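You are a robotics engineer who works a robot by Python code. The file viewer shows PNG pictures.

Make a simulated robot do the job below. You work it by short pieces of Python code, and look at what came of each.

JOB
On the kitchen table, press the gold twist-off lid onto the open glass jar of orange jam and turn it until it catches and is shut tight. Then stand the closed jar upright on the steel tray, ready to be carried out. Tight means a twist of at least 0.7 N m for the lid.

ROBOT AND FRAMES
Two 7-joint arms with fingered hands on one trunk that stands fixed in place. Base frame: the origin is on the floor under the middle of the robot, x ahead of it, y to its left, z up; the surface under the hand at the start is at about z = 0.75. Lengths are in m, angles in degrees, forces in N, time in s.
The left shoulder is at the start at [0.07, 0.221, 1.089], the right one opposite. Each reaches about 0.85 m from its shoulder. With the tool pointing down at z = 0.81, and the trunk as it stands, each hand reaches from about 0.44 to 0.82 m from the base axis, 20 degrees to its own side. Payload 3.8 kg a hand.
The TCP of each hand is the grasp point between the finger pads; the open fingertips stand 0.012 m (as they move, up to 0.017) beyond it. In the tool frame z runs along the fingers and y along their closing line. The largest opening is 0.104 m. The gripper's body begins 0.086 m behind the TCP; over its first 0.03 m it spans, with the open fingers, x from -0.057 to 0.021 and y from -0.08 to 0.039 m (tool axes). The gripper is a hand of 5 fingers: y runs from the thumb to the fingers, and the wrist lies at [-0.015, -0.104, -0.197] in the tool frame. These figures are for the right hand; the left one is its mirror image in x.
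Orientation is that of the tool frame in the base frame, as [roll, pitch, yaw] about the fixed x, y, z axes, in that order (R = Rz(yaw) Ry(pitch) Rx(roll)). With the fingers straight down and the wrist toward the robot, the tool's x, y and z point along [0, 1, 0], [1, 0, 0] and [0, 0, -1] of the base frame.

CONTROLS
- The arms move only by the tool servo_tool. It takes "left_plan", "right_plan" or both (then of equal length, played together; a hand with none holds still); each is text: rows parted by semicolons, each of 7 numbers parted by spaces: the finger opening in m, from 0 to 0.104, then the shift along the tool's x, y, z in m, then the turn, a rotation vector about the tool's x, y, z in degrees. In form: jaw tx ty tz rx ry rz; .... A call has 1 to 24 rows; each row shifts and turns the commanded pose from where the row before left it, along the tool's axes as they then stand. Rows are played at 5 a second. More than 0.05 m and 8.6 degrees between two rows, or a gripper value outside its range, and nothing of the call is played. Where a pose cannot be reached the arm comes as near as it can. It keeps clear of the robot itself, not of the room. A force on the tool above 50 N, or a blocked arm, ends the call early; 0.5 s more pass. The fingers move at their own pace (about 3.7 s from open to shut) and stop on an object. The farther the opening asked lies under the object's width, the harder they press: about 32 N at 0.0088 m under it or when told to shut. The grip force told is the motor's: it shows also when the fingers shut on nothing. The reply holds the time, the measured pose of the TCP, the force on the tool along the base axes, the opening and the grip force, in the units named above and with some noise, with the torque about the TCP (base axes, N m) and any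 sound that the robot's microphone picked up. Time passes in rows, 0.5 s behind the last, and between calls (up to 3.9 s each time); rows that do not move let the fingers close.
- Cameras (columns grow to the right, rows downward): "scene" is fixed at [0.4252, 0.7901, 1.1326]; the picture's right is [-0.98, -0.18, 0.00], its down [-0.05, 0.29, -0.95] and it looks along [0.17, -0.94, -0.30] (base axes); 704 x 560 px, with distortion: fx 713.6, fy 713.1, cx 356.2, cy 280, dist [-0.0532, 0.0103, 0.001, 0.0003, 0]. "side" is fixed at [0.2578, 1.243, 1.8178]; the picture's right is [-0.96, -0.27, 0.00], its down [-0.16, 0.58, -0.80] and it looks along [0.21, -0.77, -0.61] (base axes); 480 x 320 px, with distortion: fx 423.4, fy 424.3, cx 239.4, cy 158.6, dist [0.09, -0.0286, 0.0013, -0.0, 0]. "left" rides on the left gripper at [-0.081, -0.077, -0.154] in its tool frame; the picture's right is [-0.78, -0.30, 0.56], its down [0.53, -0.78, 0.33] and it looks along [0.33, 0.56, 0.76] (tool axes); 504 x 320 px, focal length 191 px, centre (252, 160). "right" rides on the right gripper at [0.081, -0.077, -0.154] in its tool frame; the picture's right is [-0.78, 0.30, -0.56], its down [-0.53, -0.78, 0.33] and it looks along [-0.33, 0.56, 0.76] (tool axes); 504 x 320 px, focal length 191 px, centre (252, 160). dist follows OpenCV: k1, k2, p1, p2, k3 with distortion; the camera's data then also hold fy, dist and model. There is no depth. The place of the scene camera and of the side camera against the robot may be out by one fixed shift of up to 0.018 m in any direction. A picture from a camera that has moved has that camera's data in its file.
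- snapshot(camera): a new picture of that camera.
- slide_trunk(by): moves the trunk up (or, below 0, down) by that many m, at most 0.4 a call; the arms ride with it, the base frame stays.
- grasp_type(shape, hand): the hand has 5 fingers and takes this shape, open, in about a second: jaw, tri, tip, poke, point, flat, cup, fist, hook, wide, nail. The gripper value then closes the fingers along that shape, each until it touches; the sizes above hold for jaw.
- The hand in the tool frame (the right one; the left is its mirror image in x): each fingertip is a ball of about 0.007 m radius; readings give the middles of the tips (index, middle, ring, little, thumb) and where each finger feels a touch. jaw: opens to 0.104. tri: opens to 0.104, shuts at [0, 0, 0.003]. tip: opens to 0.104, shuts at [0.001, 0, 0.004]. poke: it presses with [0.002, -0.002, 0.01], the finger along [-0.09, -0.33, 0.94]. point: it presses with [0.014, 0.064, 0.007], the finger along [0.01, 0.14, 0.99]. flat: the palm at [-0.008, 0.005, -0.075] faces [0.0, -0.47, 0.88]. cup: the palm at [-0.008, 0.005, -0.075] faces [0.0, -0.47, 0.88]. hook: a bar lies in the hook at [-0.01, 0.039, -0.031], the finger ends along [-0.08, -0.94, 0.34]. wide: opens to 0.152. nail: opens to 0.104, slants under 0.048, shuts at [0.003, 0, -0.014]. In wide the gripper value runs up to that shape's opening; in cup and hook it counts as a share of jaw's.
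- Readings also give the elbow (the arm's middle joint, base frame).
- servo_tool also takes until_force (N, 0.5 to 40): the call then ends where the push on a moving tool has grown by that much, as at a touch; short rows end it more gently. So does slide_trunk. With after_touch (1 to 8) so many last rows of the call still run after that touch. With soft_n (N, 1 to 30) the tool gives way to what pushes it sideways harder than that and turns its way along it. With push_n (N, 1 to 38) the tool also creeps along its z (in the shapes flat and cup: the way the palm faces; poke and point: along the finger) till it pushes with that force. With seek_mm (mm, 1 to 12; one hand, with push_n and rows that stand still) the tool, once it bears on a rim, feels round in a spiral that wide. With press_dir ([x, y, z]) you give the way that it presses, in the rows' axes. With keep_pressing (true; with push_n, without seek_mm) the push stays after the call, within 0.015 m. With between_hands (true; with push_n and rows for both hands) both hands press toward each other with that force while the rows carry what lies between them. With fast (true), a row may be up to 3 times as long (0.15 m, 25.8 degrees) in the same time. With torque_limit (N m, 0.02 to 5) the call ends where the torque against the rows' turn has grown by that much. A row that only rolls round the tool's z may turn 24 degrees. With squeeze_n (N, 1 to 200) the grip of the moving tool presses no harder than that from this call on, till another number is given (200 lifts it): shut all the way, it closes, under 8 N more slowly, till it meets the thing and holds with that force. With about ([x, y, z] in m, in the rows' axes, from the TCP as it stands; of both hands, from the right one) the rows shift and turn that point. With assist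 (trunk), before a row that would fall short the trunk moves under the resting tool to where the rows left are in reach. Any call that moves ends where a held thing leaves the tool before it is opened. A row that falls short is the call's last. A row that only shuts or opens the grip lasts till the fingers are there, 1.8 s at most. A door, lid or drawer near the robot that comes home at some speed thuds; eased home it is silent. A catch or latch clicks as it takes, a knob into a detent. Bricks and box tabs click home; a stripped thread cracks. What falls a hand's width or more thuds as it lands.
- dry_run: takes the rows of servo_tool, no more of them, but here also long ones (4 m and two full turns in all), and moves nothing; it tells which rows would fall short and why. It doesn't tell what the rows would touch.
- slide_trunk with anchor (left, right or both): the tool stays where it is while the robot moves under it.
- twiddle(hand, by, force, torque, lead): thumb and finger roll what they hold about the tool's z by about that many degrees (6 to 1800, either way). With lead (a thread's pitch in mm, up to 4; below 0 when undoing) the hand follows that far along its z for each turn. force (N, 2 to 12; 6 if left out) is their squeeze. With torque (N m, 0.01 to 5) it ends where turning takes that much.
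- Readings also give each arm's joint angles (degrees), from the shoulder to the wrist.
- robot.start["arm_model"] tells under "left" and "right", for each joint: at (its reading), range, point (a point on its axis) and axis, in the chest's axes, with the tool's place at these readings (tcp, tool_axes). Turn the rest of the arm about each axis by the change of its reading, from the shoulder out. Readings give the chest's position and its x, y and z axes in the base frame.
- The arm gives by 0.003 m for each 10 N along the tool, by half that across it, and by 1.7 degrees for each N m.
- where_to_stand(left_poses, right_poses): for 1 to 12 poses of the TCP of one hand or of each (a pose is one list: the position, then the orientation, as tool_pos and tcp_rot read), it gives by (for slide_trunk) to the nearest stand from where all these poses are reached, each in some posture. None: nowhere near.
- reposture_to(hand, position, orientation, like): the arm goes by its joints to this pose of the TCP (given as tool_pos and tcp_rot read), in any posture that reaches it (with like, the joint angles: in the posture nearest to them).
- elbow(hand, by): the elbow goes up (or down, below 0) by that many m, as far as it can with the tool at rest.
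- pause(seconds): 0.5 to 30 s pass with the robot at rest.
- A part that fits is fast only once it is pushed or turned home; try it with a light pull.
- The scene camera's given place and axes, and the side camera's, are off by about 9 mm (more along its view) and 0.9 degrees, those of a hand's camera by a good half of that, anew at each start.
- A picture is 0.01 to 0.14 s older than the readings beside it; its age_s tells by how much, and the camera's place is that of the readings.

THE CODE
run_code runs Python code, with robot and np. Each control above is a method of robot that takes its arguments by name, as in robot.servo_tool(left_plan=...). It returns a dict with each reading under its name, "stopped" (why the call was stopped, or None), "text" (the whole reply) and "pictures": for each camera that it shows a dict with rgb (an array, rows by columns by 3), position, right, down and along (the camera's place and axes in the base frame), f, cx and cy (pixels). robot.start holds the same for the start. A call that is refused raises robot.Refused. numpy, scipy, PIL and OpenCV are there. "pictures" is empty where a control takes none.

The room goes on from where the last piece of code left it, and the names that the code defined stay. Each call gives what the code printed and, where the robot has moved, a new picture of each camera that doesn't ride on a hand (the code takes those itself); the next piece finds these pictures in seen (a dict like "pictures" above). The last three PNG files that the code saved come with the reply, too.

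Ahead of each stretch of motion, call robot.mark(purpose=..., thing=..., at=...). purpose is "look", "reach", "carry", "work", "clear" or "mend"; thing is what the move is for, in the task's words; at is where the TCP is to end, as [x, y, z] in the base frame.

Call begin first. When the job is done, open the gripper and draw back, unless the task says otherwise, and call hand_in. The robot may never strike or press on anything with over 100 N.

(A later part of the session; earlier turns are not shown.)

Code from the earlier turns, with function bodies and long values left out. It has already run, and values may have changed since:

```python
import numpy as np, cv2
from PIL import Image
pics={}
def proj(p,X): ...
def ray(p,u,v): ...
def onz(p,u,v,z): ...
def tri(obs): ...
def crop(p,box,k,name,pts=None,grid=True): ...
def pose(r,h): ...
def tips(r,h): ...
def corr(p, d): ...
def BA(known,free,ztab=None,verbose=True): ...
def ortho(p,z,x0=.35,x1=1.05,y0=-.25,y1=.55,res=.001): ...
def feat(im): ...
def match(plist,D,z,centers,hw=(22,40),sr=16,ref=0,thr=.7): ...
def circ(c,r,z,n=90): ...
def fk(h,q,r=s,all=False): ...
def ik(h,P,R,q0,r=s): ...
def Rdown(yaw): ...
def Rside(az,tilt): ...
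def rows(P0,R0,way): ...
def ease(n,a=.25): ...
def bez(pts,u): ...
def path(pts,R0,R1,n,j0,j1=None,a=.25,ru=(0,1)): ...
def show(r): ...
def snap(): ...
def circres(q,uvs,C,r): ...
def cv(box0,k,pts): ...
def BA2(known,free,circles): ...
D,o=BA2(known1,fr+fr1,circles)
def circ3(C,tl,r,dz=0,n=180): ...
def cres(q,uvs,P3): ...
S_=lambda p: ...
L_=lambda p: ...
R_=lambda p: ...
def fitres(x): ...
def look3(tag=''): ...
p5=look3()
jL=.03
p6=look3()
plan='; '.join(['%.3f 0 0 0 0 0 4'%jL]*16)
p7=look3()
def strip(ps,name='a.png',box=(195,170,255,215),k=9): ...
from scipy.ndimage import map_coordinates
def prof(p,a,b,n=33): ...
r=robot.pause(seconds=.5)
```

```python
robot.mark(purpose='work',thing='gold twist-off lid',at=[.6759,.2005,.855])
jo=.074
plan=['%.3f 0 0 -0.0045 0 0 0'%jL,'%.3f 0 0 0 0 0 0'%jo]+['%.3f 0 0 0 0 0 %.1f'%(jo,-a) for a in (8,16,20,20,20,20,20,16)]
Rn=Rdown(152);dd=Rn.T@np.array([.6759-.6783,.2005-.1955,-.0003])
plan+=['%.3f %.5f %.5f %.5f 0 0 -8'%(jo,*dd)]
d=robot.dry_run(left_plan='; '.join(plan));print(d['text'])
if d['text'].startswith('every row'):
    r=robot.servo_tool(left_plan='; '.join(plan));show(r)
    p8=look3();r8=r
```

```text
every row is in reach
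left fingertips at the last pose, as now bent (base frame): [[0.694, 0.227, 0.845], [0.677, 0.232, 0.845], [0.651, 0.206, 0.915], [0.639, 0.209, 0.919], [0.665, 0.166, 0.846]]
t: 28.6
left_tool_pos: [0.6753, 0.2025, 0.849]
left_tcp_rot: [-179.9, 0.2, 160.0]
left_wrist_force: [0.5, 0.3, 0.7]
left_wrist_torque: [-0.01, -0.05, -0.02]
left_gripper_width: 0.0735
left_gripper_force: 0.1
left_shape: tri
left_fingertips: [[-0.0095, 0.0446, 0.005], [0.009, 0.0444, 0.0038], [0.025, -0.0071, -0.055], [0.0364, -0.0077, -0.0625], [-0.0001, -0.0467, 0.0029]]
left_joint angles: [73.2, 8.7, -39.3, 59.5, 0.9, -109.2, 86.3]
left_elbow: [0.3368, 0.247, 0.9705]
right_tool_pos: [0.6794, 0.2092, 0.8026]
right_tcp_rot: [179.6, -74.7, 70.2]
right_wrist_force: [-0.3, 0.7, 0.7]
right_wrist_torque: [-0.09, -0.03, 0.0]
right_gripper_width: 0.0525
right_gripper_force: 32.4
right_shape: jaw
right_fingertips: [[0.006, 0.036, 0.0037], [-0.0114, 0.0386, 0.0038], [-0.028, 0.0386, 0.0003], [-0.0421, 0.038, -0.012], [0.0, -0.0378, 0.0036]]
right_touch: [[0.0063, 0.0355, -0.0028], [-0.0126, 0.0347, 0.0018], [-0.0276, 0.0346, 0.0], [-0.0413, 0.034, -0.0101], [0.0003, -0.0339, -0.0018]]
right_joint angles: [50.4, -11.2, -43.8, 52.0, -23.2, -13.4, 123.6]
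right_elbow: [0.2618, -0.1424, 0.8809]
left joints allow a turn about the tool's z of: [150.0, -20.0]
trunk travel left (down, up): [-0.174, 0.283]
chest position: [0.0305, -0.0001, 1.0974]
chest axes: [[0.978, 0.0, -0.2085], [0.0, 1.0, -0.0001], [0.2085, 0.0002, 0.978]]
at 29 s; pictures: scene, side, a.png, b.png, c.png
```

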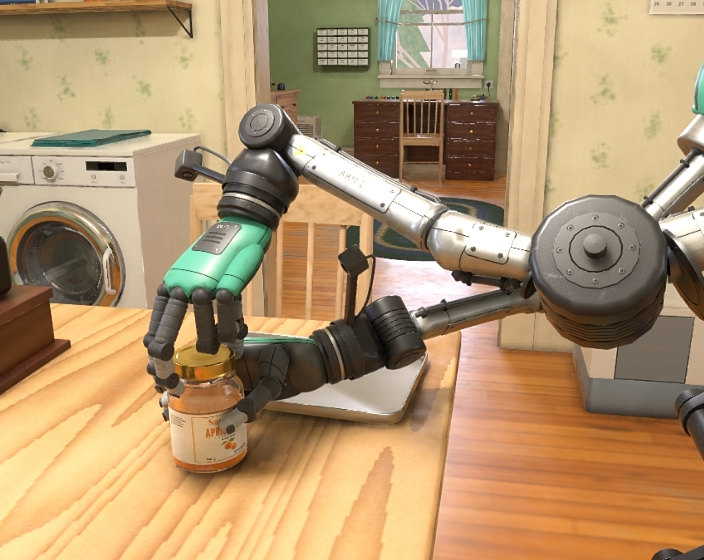

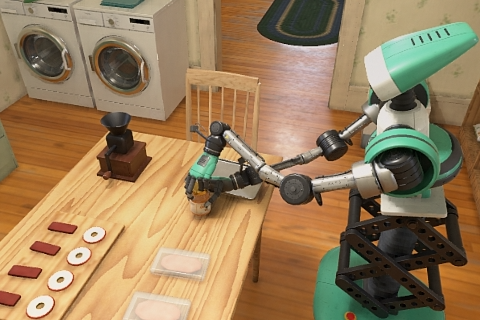

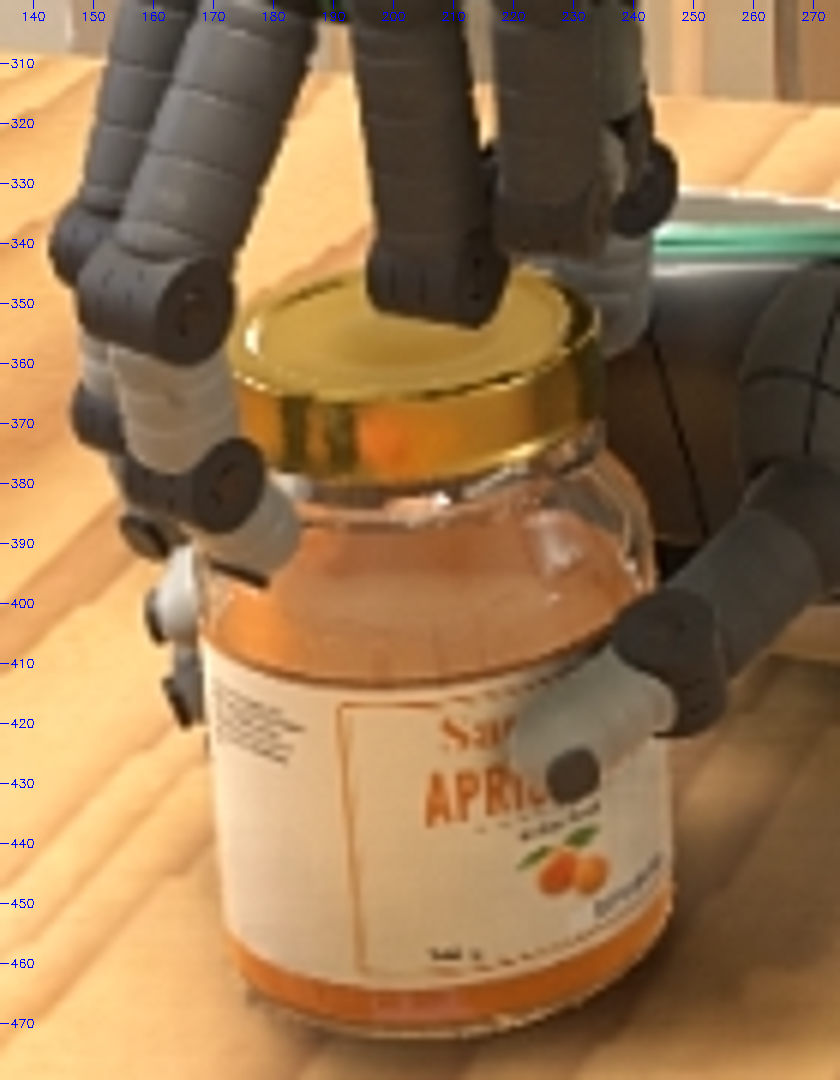

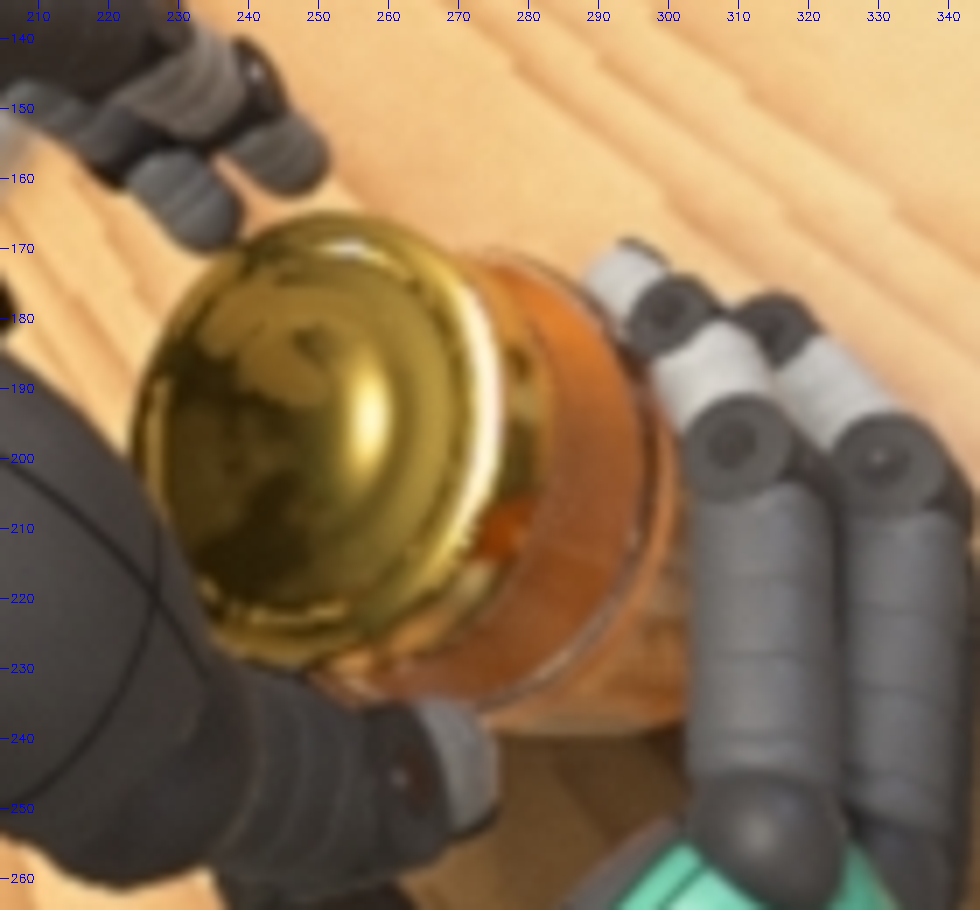

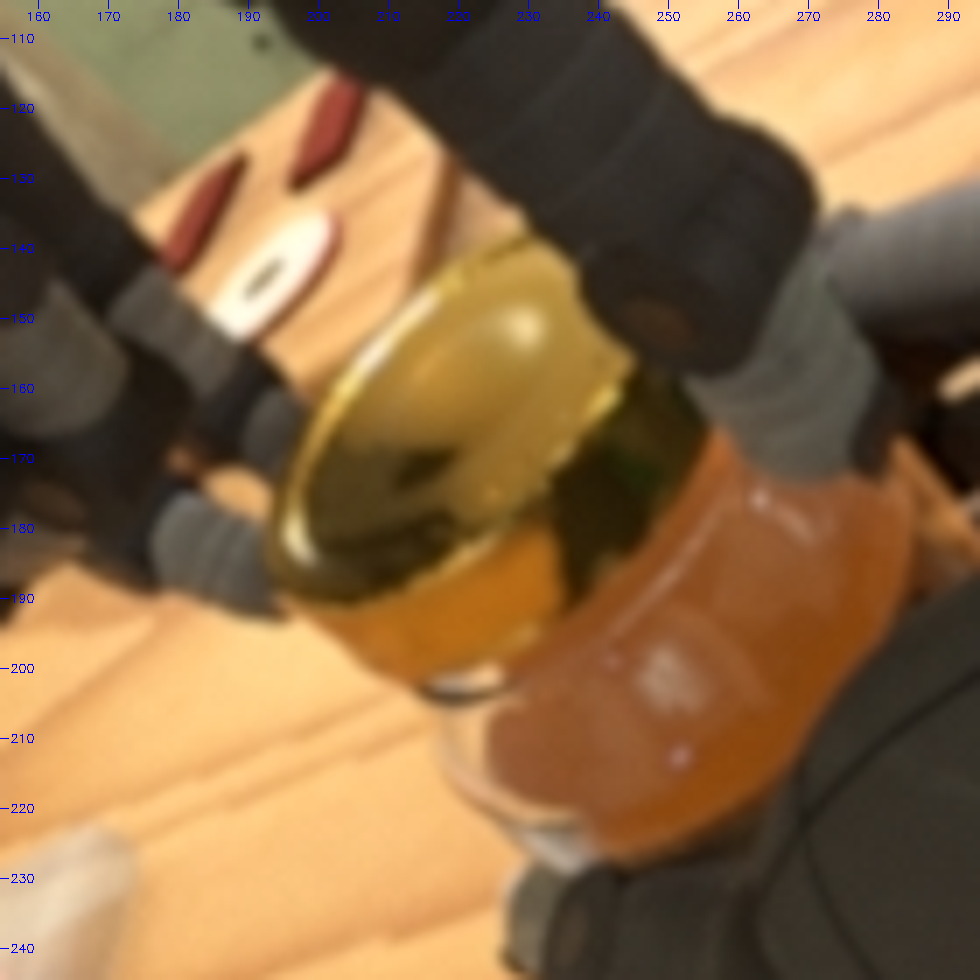

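```python
r=robot.servo_tool(left_plan='0.070 0 -0.001 -0.0052 0 0 0; 0.064 0 0 0 0 0 0; %.3f 0 0 0 0 0 0'%jL)
print({k:r[k] for k in r if k.startswith('left') and 'joint' not in k})
if r['left_gripper_force']>20 and r['left_gripper_width']>.04:
    plan='; '.join(['%.3f 0 0 0 0 0 4'%jL]*24)
    r=robot.servo_tool(left_plan=plan,push_n=10,torque_limit=.5,about=[-.0012,-.002,0]);show(r)
p9=look3();r9=r
print(np.round(prof(p9,(221,194),(221,206),13)))
```

```text
{'left_tool_pos': [0.6745, 0.1993, 0.8546], 'left_tcp_rot': [-179.8, 0.1, 160.0], 'left_wrist_force': [-1.3, -2.0, 1.0], 'left_mean force': [-0.99, -1.77, 0.07], 'left_wrist_torque': [-0.03, 0.03, 0.04], 'left_gripper_width': 0.0461, 'left_gripper_force': 31.3, 'left_shape': 'tri', 'left_fingertips': [[-0.0092, 0.0333, 0.0036], [0.01, 0.0328, 0.0029], [0.0246, -0.0069, -0.0617], [0.0361, -0.0071, -0.0665], [0.0006, -0.0338, 0.0029]], 'left_touch': [[-0.0078, 0.0307, 0.0042], [0.0076, 0.0299, 0.0034], None, None, [-0.0008, -0.03, 0.0037]], 'left_elbow': [0.3382, 0.2465, 0.9718]}
t: 35.5
left_tool_pos: [0.6771, 0.1982, 0.8523]
left_tcp_rot: [179.9, 0.2, 64.3]
left_wrist_force: [-3.6, 1.8, 9.7]
left_wrist_torque: [0.0, 0.06, 0.12]
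left_gripper_width: 0.0455
left_gripper_force: 32.0
left_shape: tri
left_fingertips: [[-0.0089, 0.0328, 0.0048], [0.0098, 0.0323, 0.0037], [0.0248, -0.0039, -0.0658], [0.0366, -0.0053, -0.0701], [0.0006, -0.0338, 0.0029]]
left_touch: [[-0.009, 0.0299, 0.004], [0.0083, 0.0283, 0.0033], -, -, [0.0002, -0.0298, 0.0021]]
left_joint angles: [64.1, 29.6, -32.4, 76.3, 49.8, -74.3, -4.3]
left_elbow: [0.2891, 0.3513, 0.947]
right_tool_pos: [0.6801, 0.2069, 0.8019]
right_tcp_rot: [179.2, -74.5, 70.5]
right_wrist_force: [2.7, -1.2, 1.1]
right_wrist_torque: [-0.15, -0.01, -0.08]
right_gripper_width: 0.0522
right_gripper_force: 31.8
right_shape: jaw
right_fingertips: [[0.006, 0.036, 0.0037], [-0.0114, 0.0386, 0.0038], [-0.028, 0.0386, 0.0003], [-0.0421, 0.038, -0.012], [-0.0002, -0.0376, 0.003]]
right_touch: [[0.0056, 0.0351, -0.0028], [-0.0116, 0.0354, 0.0014], [-0.0264, 0.0357, -0.0006], [-0.0414, 0.0339, -0.0092], [-0.0002, -0.0337, -0.0009]]
right_joint angles: [50.4, -11.1, -43.7, 51.8, -23.2, -13.5, 123.5]
right_elbow: [0.2639, -0.1447, 0.8825]
left joints allow a turn about the tool's z of: [50.0, -120.0]
trunk travel left (down, up): [-0.174, 0.283]
chest position: [0.0297, 0.0003, 1.0973]
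chest axes: [[0.9782, 0.0, -0.2075], [0.0, 1.0, 0.0], [0.2075, -0.0001, 0.9782]]
[19. 20. 22. 22. 23. 25. 29. 41. 73. 90. 63. 47. 85.]
at 35 s; pictures: scene, side, a.png, b.png, c.png
```

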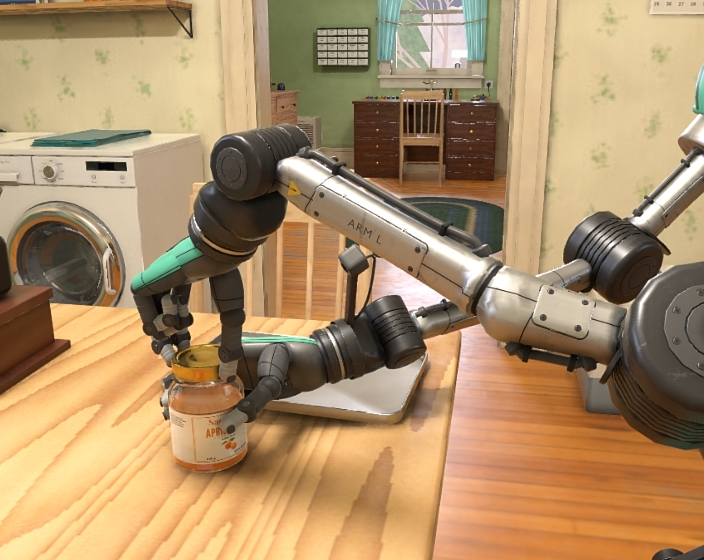

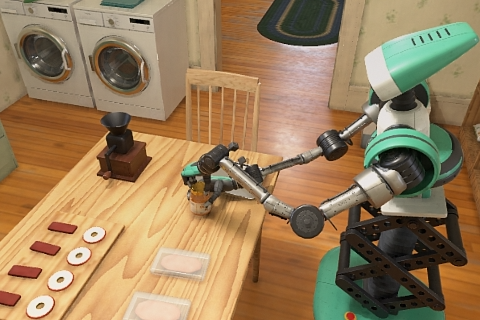

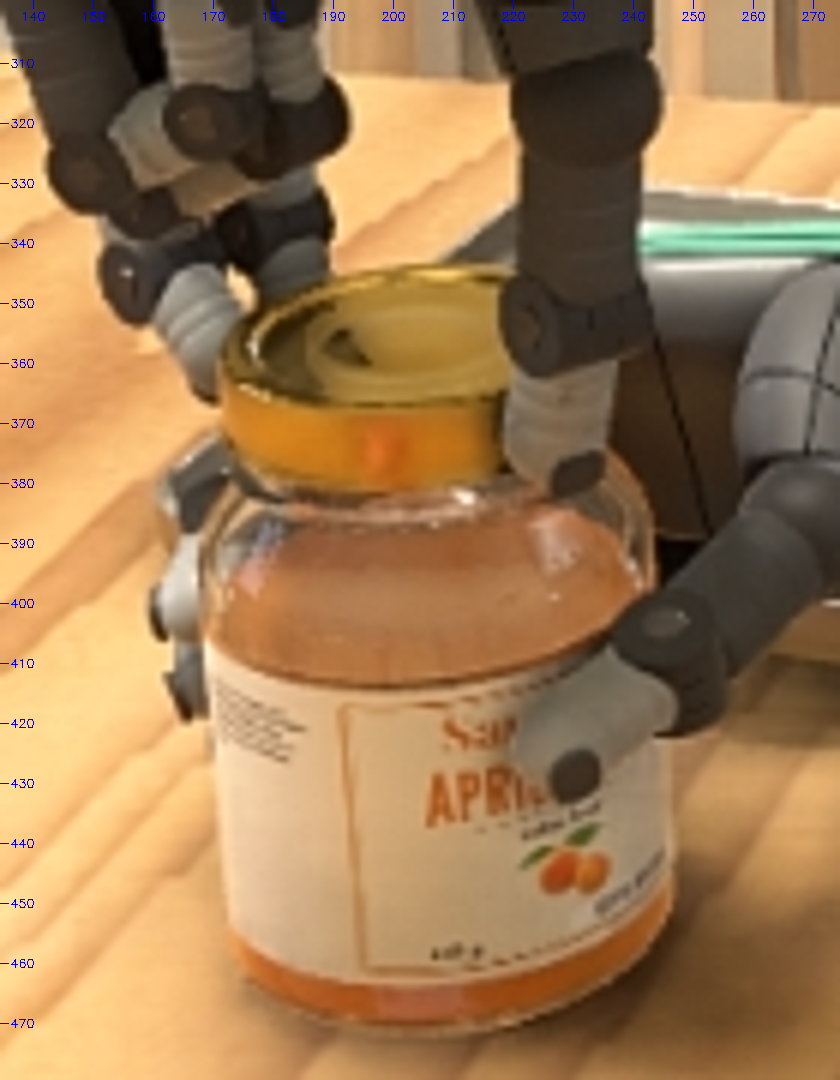

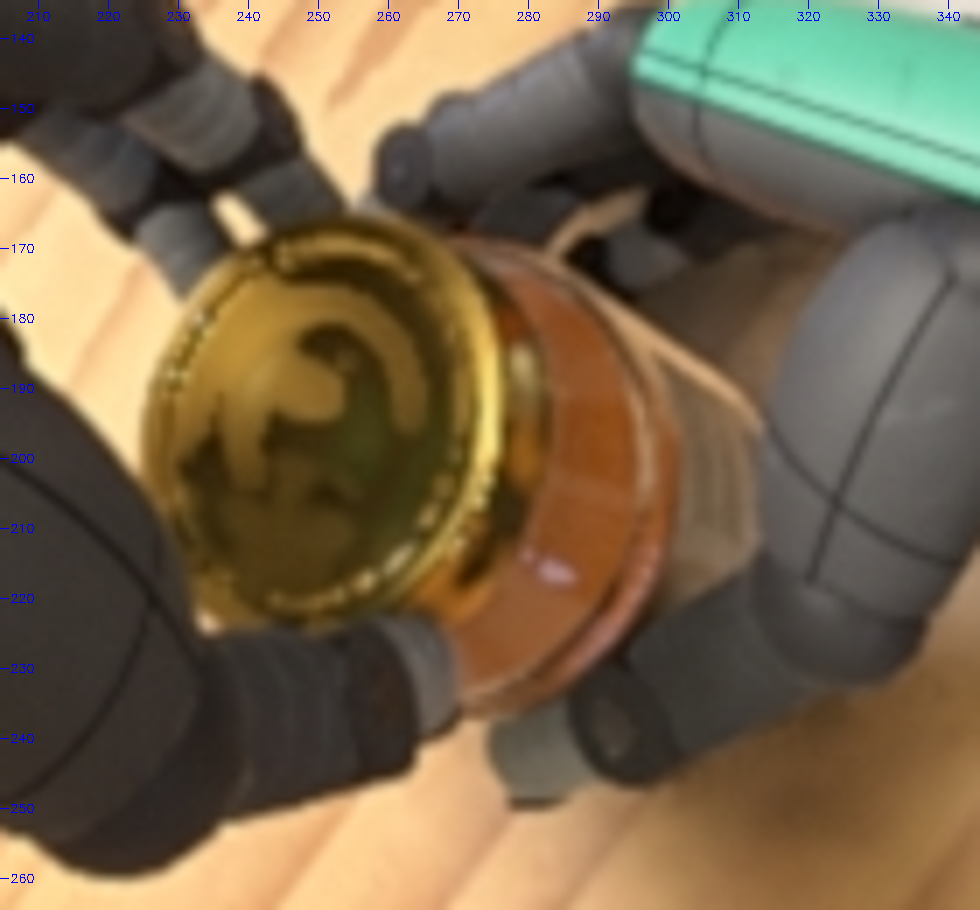

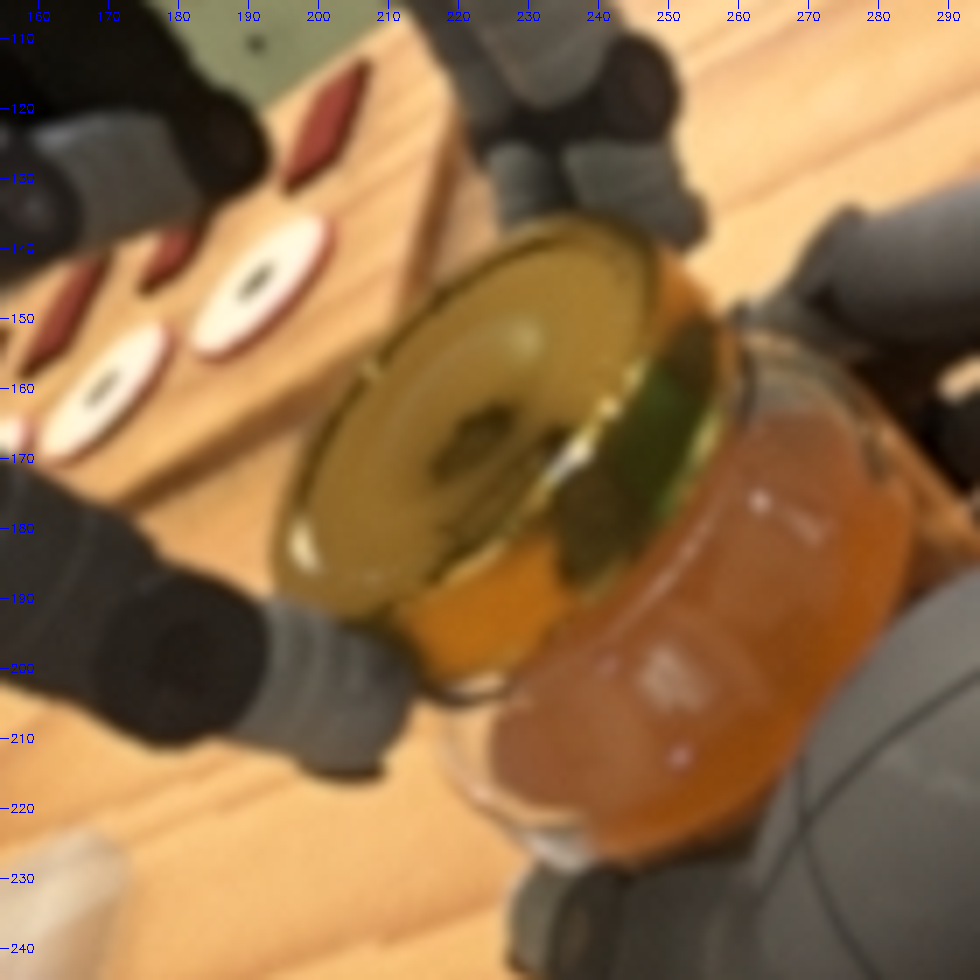

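```python
plan='; '.join(['%.3f 0 0 0 0 0 2.2'%jL]*24)
r=robot.servo_tool(left_plan=plan,push_n=10,torque_limit=.78,about=[-.0003,-.0005,0]);show(r)
p10=look3();r10=r
print(np.round(prof(p10,(221,194),(221,206),13)))
```

```text
t: 40.5
left_tool_pos: [0.6805, 0.1977, 0.8523]
left_tcp_rot: [179.6, -0.2, 39.8]
left_wrist_force: [-2.3, -3.1, 2.4]
left_wrist_torque: [0.04, 0.04, 0.66]
left_gripper_width: 0.045
left_gripper_force: 32.1
left_shape: tri
left_fingertips: [[-0.0103, 0.0336, 0.0038], [0.0096, 0.0316, 0.0039], [0.0248, -0.0039, -0.0658], [0.0366, -0.0053, -0.0701], [0.0012, -0.0338, 0.0033]]
left_touch: [[-0.0082, 0.0305, 0.004], [0.0066, 0.0295, 0.0045], -, -, [0.0008, -0.03, 0.0035]]
left_joint angles: [69.3, 27.0, -31.3, 63.6, 64.8, -77.9, -36.0]
left_elbow: [0.3072, 0.3418, 0.9647]
right_tool_pos: [0.6813, 0.2084, 0.8017]
right_tcp_rot: [178.0, -74.1, 69.3]
right_wrist_force: [3.3, 2.4, -0.5]
right_wrist_torque: [-0.21, -0.07, -0.66]
right_gripper_width: 0.0507
right_gripper_force: 31.9
right_shape: jaw
right_fingertips: [[0.0053, 0.0356, 0.0027], [-0.0107, 0.0368, 0.0032], [-0.0278, 0.0399, -0.0001], [-0.0421, 0.038, -0.012], [0.0011, -0.0364, 0.0033]]
right_touch: [[0.0051, 0.0334, -0.0016], [-0.0112, 0.0337, 0.002], [-0.0278, 0.0348, 0.0003], [-0.0423, 0.0331, -0.0131], [0.0008, -0.0329, 0.0006]]
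right_joint angles: [48.2, -13.7, -39.6, 52.3, -29.4, -14.9, 123.7]
right_elbow: [0.2534, -0.1345, 0.8782]
left joints allow a turn about the tool's z of: [30.0, -140.0]
trunk travel left (down, up): [-0.173, 0.283]
chest position: [0.0296, 0.0011, 1.0971]
chest axes: [[0.9779, -0.0002, -0.2089], [0.0001, 1.0, -0.0002], [0.2089, 0.0002, 0.9779]]
stopped in row 13 (left hand): the torque grew by the amount asked; the commanded pose is now the measured one
[ 19.  20.  18.  18.  19.  28.  52.  80.  84.  54.  47.  83. 108.]
at 41 s; pictures: scene, side, a.png, b.png, c.png
```

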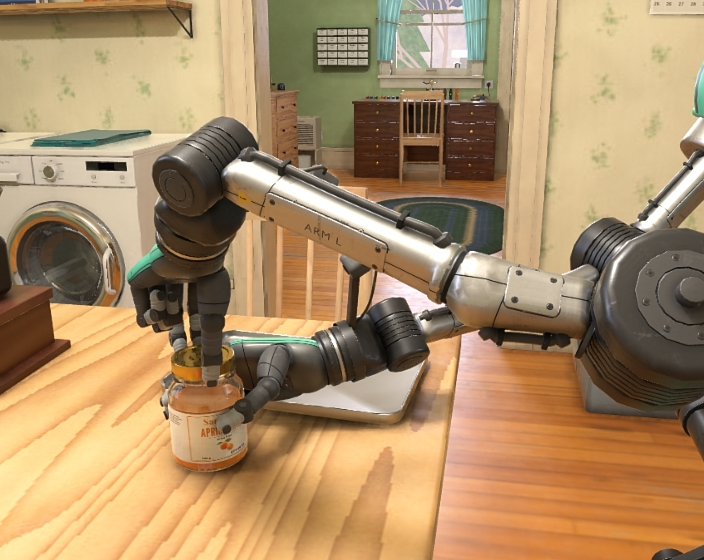

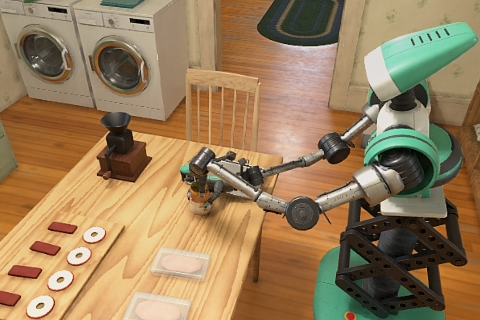

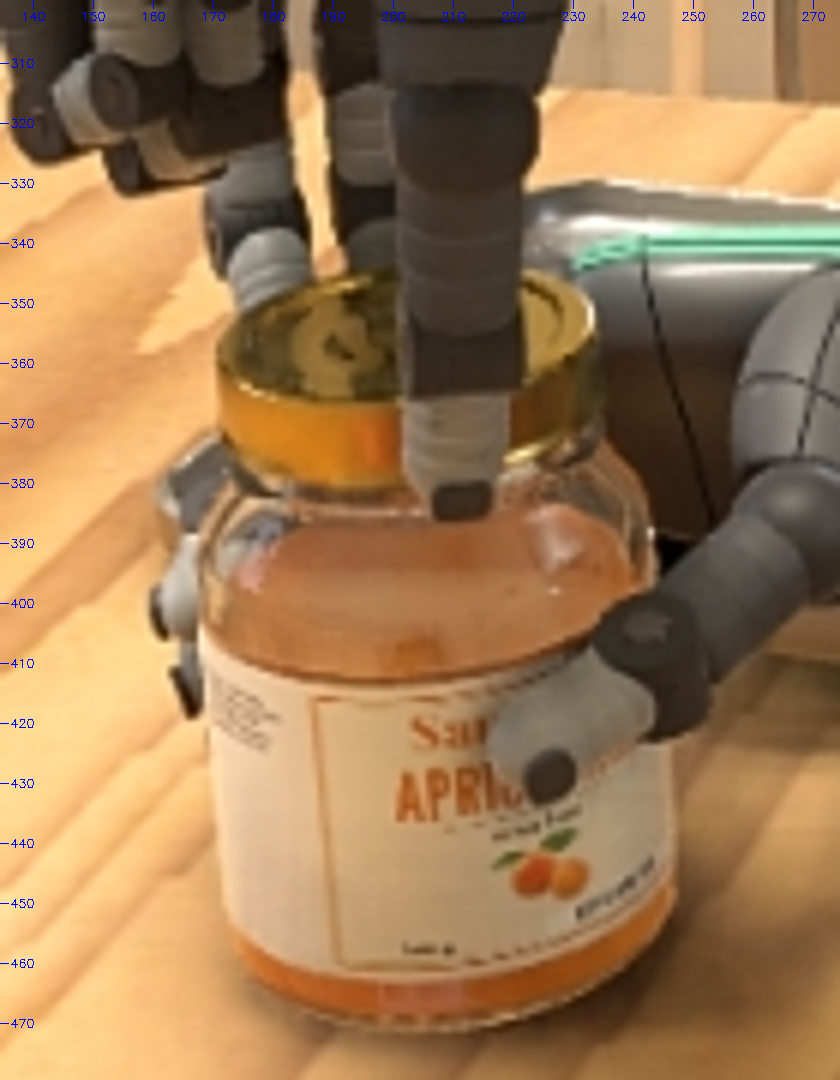

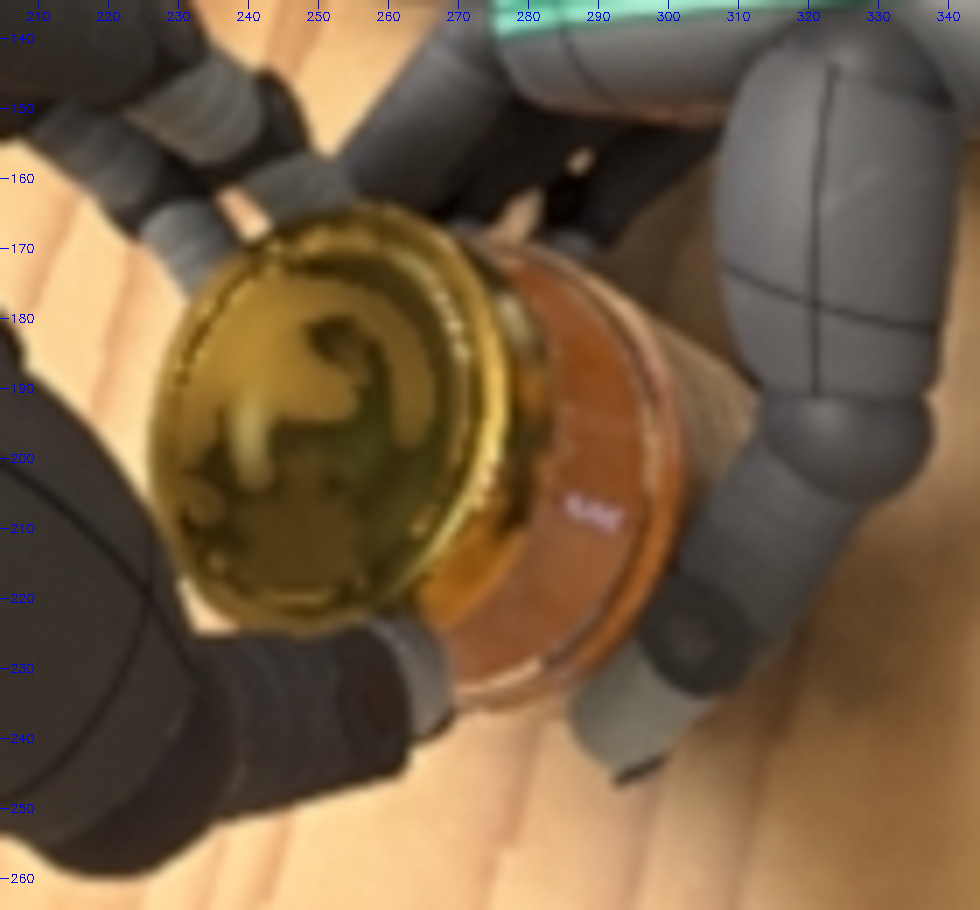

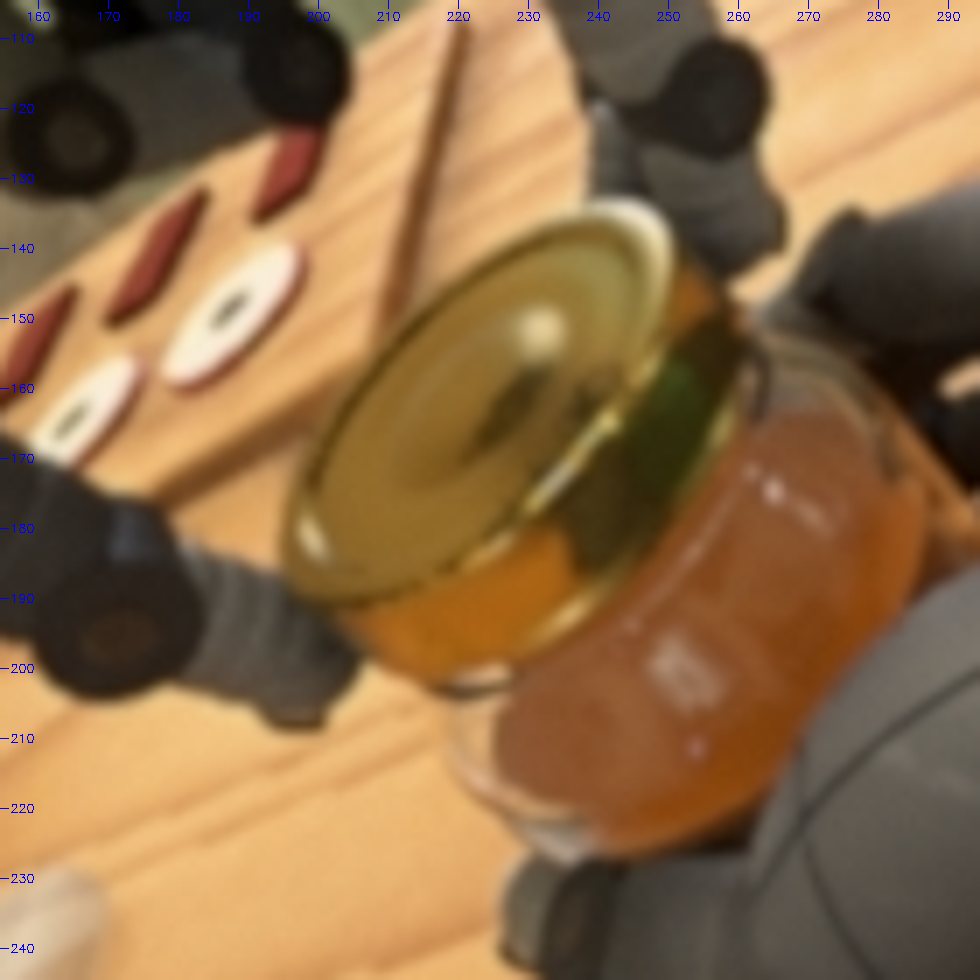

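```python
plan='; '.join(['%.3f 0 0 0 0 0 1.25'%jL]*4)
r=robot.servo_tool(left_plan=plan,push_n=6,torque_limit=.5,about=[-.0008,0,0]);show(r)
p11=look3();r11=r
```

```text
t: 41.6
left_tool_pos: [0.6809, 0.1975, 0.852]
left_tcp_rot: [179.3, -0.2, 35.3]
left_wrist_force: [-1.9, -1.2, 5.0]
left_wrist_torque: [0.06, 0.07, 0.96]
left_gripper_width: 0.0455
left_gripper_force: 31.8
left_shape: tri
left_fingertips: [[-0.0103, 0.0336, 0.0038], [0.0096, 0.0316, 0.0039], [0.0248, -0.0039, -0.0658], [0.0366, -0.0053, -0.0701], [-0.0005, -0.0346, 0.0031]]
left_touch: [[-0.0083, 0.031, 0.0034], [0.0072, 0.0287, 0.0038], -, -, [0.0006, -0.0298, 0.0034]]
left_joint angles: [70.8, 25.9, -31.2, 60.0, 67.0, -79.3, -42.1]
left_elbow: [0.3122, 0.3361, 0.9721]
right_tool_pos: [0.6812, 0.2084, 0.8018]
right_tcp_rot: [177.5, -74.1, 69.5]
right_wrist_force: [3.3, 2.9, -0.3]
right_wrist_torque: [-0.21, -0.15, -0.85]
right_gripper_width: 0.0504
right_gripper_force: 31.9
right_shape: jaw
right_fingertips: [[0.006, 0.0358, 0.0038], [-0.0107, 0.0368, 0.0032], [-0.0278, 0.0399, -0.0001], [-0.0422, 0.0381, -0.0127], [0.0011, -0.0364, 0.0033]]
right_touch: [[0.0049, 0.033, -0.0021], [-0.012, 0.032, 0.0024], [-0.0279, 0.0356, -0.0006], [-0.0416, 0.0332, -0.0135], [0.0013, -0.0324, 0.0008]]
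right_joint angles: [47.9, -14.1, -39.1, 52.3, -30.3, -15.0, 123.8]
right_elbow: [0.253, -0.1301, 0.8772]
left joints allow a turn about the tool's z of: [20.0, -150.0]
trunk travel left (down, up): [-0.173, 0.283]
chest position: [0.0293, 0.0012, 1.0972]
chest axes: [[0.9781, 0.0001, -0.2084], [-0.0001, 1.0, -0.0002], [0.2084, 0.0002, 0.9781]]
at 42 s; pictures: scene, side, a.png, b.png, c.png
```

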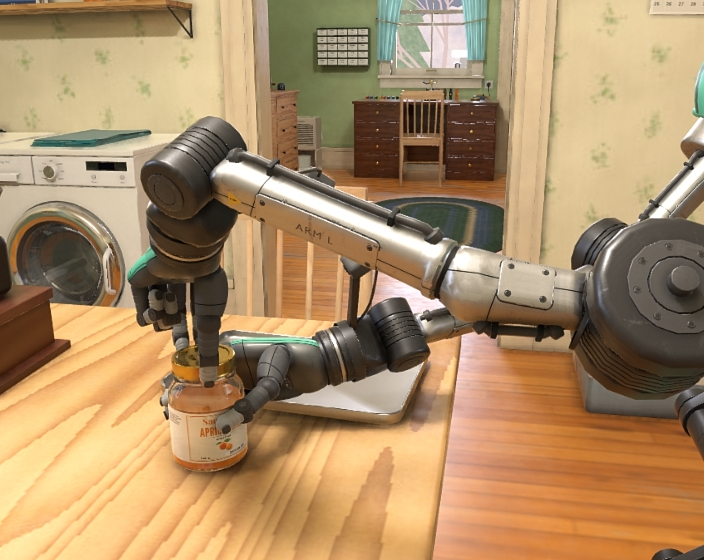

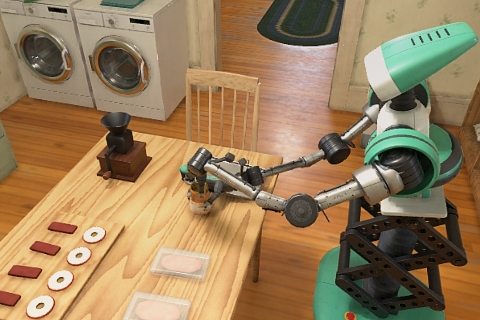

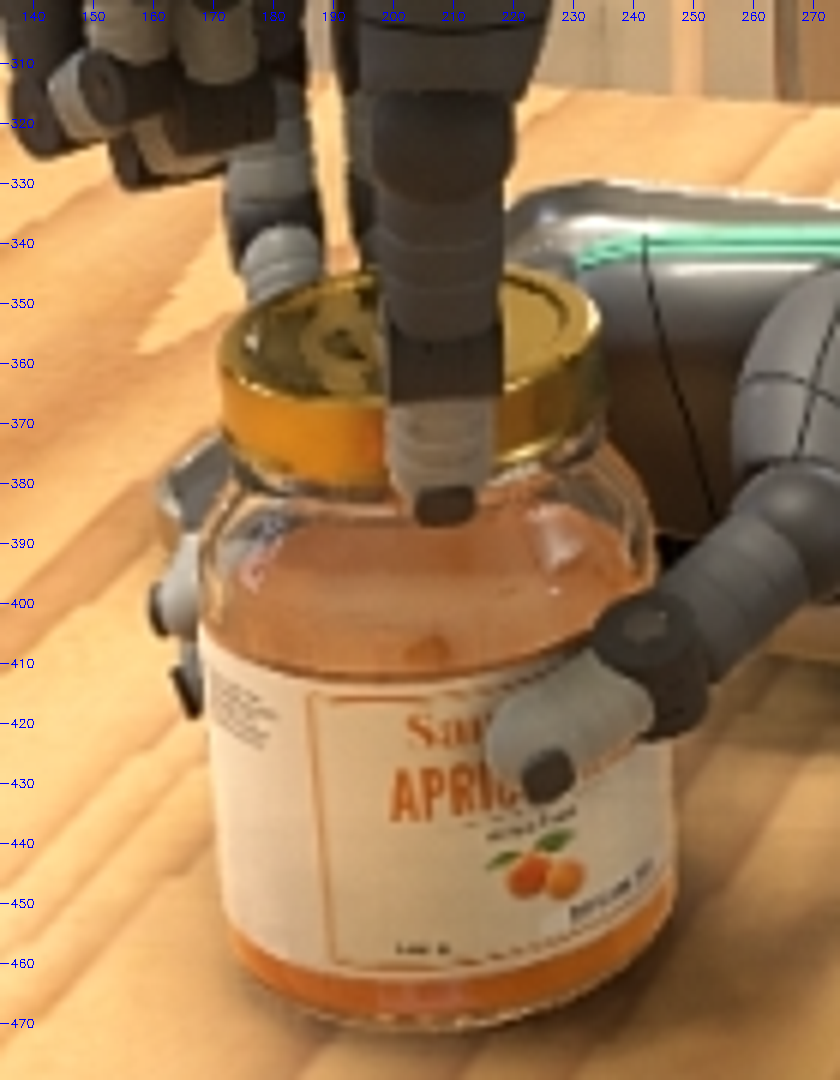

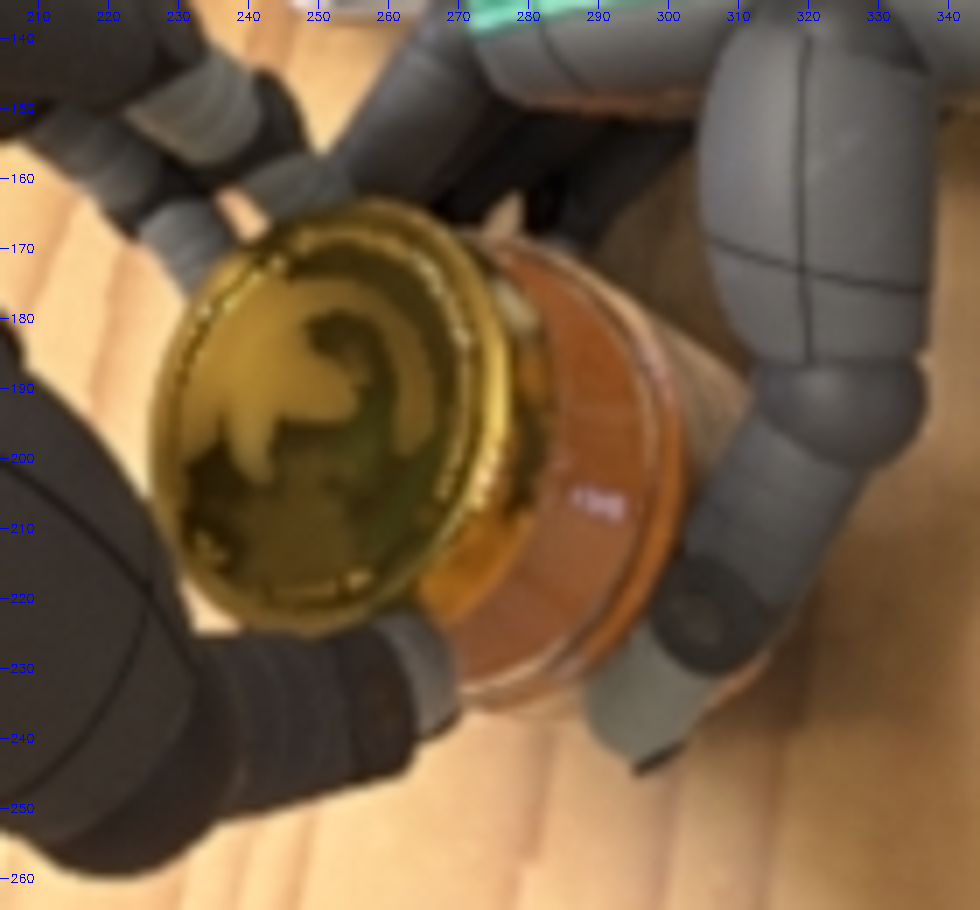

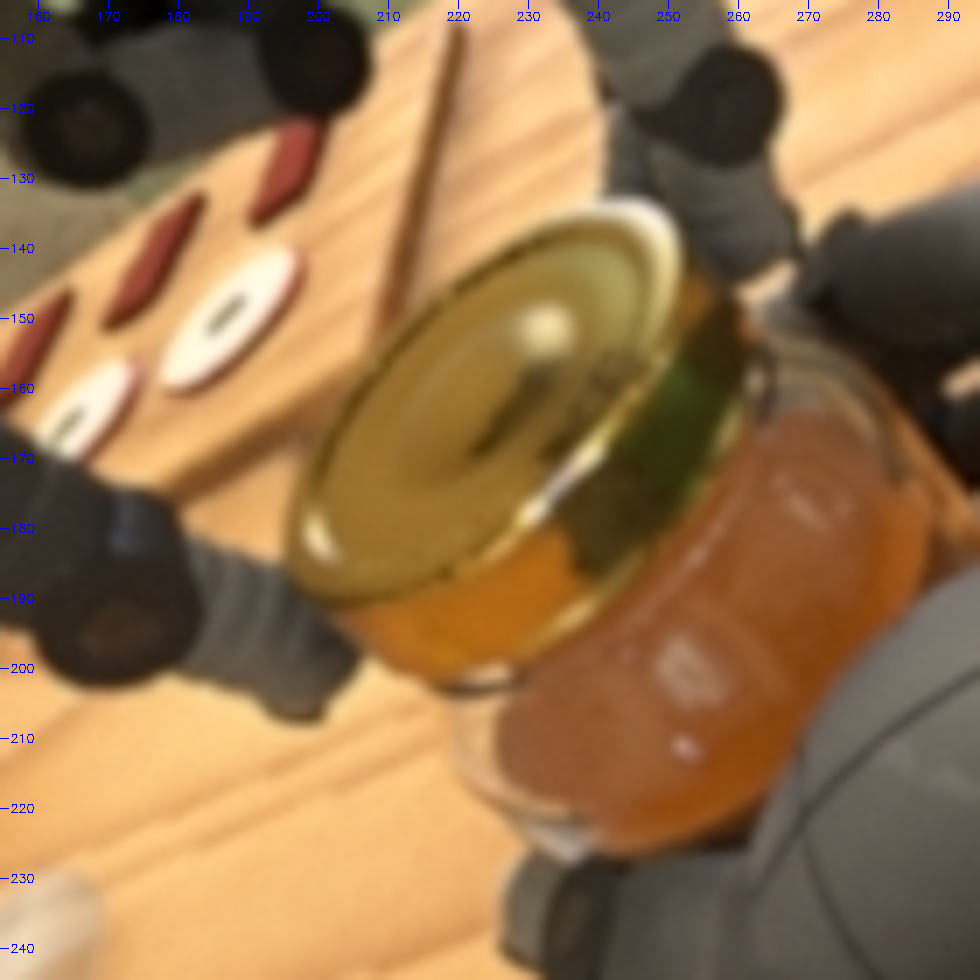

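```python
robot.mark(purpose='work',thing='gold twist-off lid',at=[.680,.198,.855])
plan='; '.join(['%.3f 0 0 -0.002 0 0 -1.5'%jL]*3+['%.3f 0 0 0 0 0 0'%jL]*2)
r=robot.servo_tool(left_plan=plan);show(r)
p12=look3();r12=r
# tray corners
Qs=corr(pics['scene'],D['scene']);Qr=corr(pics['right'],D['right'])
for uv in [(172,115),(238,167),(160,303),(41,248)]: print(np.round(onz(Qr,*uv,.765),3))
```

```text
t: 43.1
left_tool_pos: [0.6799, 0.1976, 0.853]
left_tcp_rot: [179.8, -0.4, 38.7]
left_wrist_force: [-0.6, -2.2, 0.2]
left_mean force: [-0.3, -1.89, 0.31]
left_wrist_torque: [-0.02, 0.03, 0.61]
left_gripper_width: 0.0451
left_gripper_force: 31.7
left_shape: tri
left_fingertips: [[-0.0103, 0.0336, 0.0038], [0.008, 0.0323, 0.0041], [0.0248, -0.0039, -0.0658], [0.0366, -0.0053, -0.0701], [0.0013, -0.0342, 0.0037]]
left_touch: [[-0.0087, 0.0301, 0.0035], [0.0062, 0.0293, 0.0039], -, -, [0.0018, -0.0302, 0.0029]]
left_joint angles: [69.6, 26.7, -31.2, 63.0, 65.1, -78.3, -37.4]
left_elbow: [0.3099, 0.3398, 0.9643]
right_tool_pos: [0.6814, 0.2082, 0.8019]
right_tcp_rot: [177.9, -74.2, 69.4]
right_wrist_force: [-0.1, 3.1, 0.4]
right_mean force: [0.33, 2.31, -0.04]
right_wrist_torque: [-0.18, -0.05, -0.65]
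right_gripper_width: 0.0505
right_gripper_force: 31.6
right_shape: jaw
right_fingertips: [[0.0055, 0.0343, 0.0043], [-0.0117, 0.0363, 0.0039], [-0.0271, 0.0401, 0.0003], [-0.0414, 0.0379, -0.012], [0.0011, -0.0364, 0.0033]]
right_touch: [[0.0052, 0.0331, -0.0024], [-0.0117, 0.0329, 0.0018], [-0.0271, 0.0351, -0.0001], [-0.0419, 0.0335, -0.0116], [0.0003, -0.0334, -0.0003]]
right_joint angles: [48.4, -13.5, -40.0, 52.4, -28.8, -14.9, 123.7]
right_elbow: [0.2534, -0.1347, 0.8778]
left joints allow a turn about the tool's z of: [30.0, -150.0]
trunk travel left (down, up): [-0.173, 0.283]
chest position: [0.0298, 0.0011, 1.0972]
chest axes: [[0.9779, 0.0, -0.209], [0.0, 1.0, -0.0002], [0.209, 0.0002, 0.9779]]
[0.782 0.081 0.765]
[ 0.766 -0.1    0.765]
[ 0.489 -0.072  0.765]
[0.505 0.098 0.765]
at 43 s; pictures: scene, side, a.png, b.png, c.png
```

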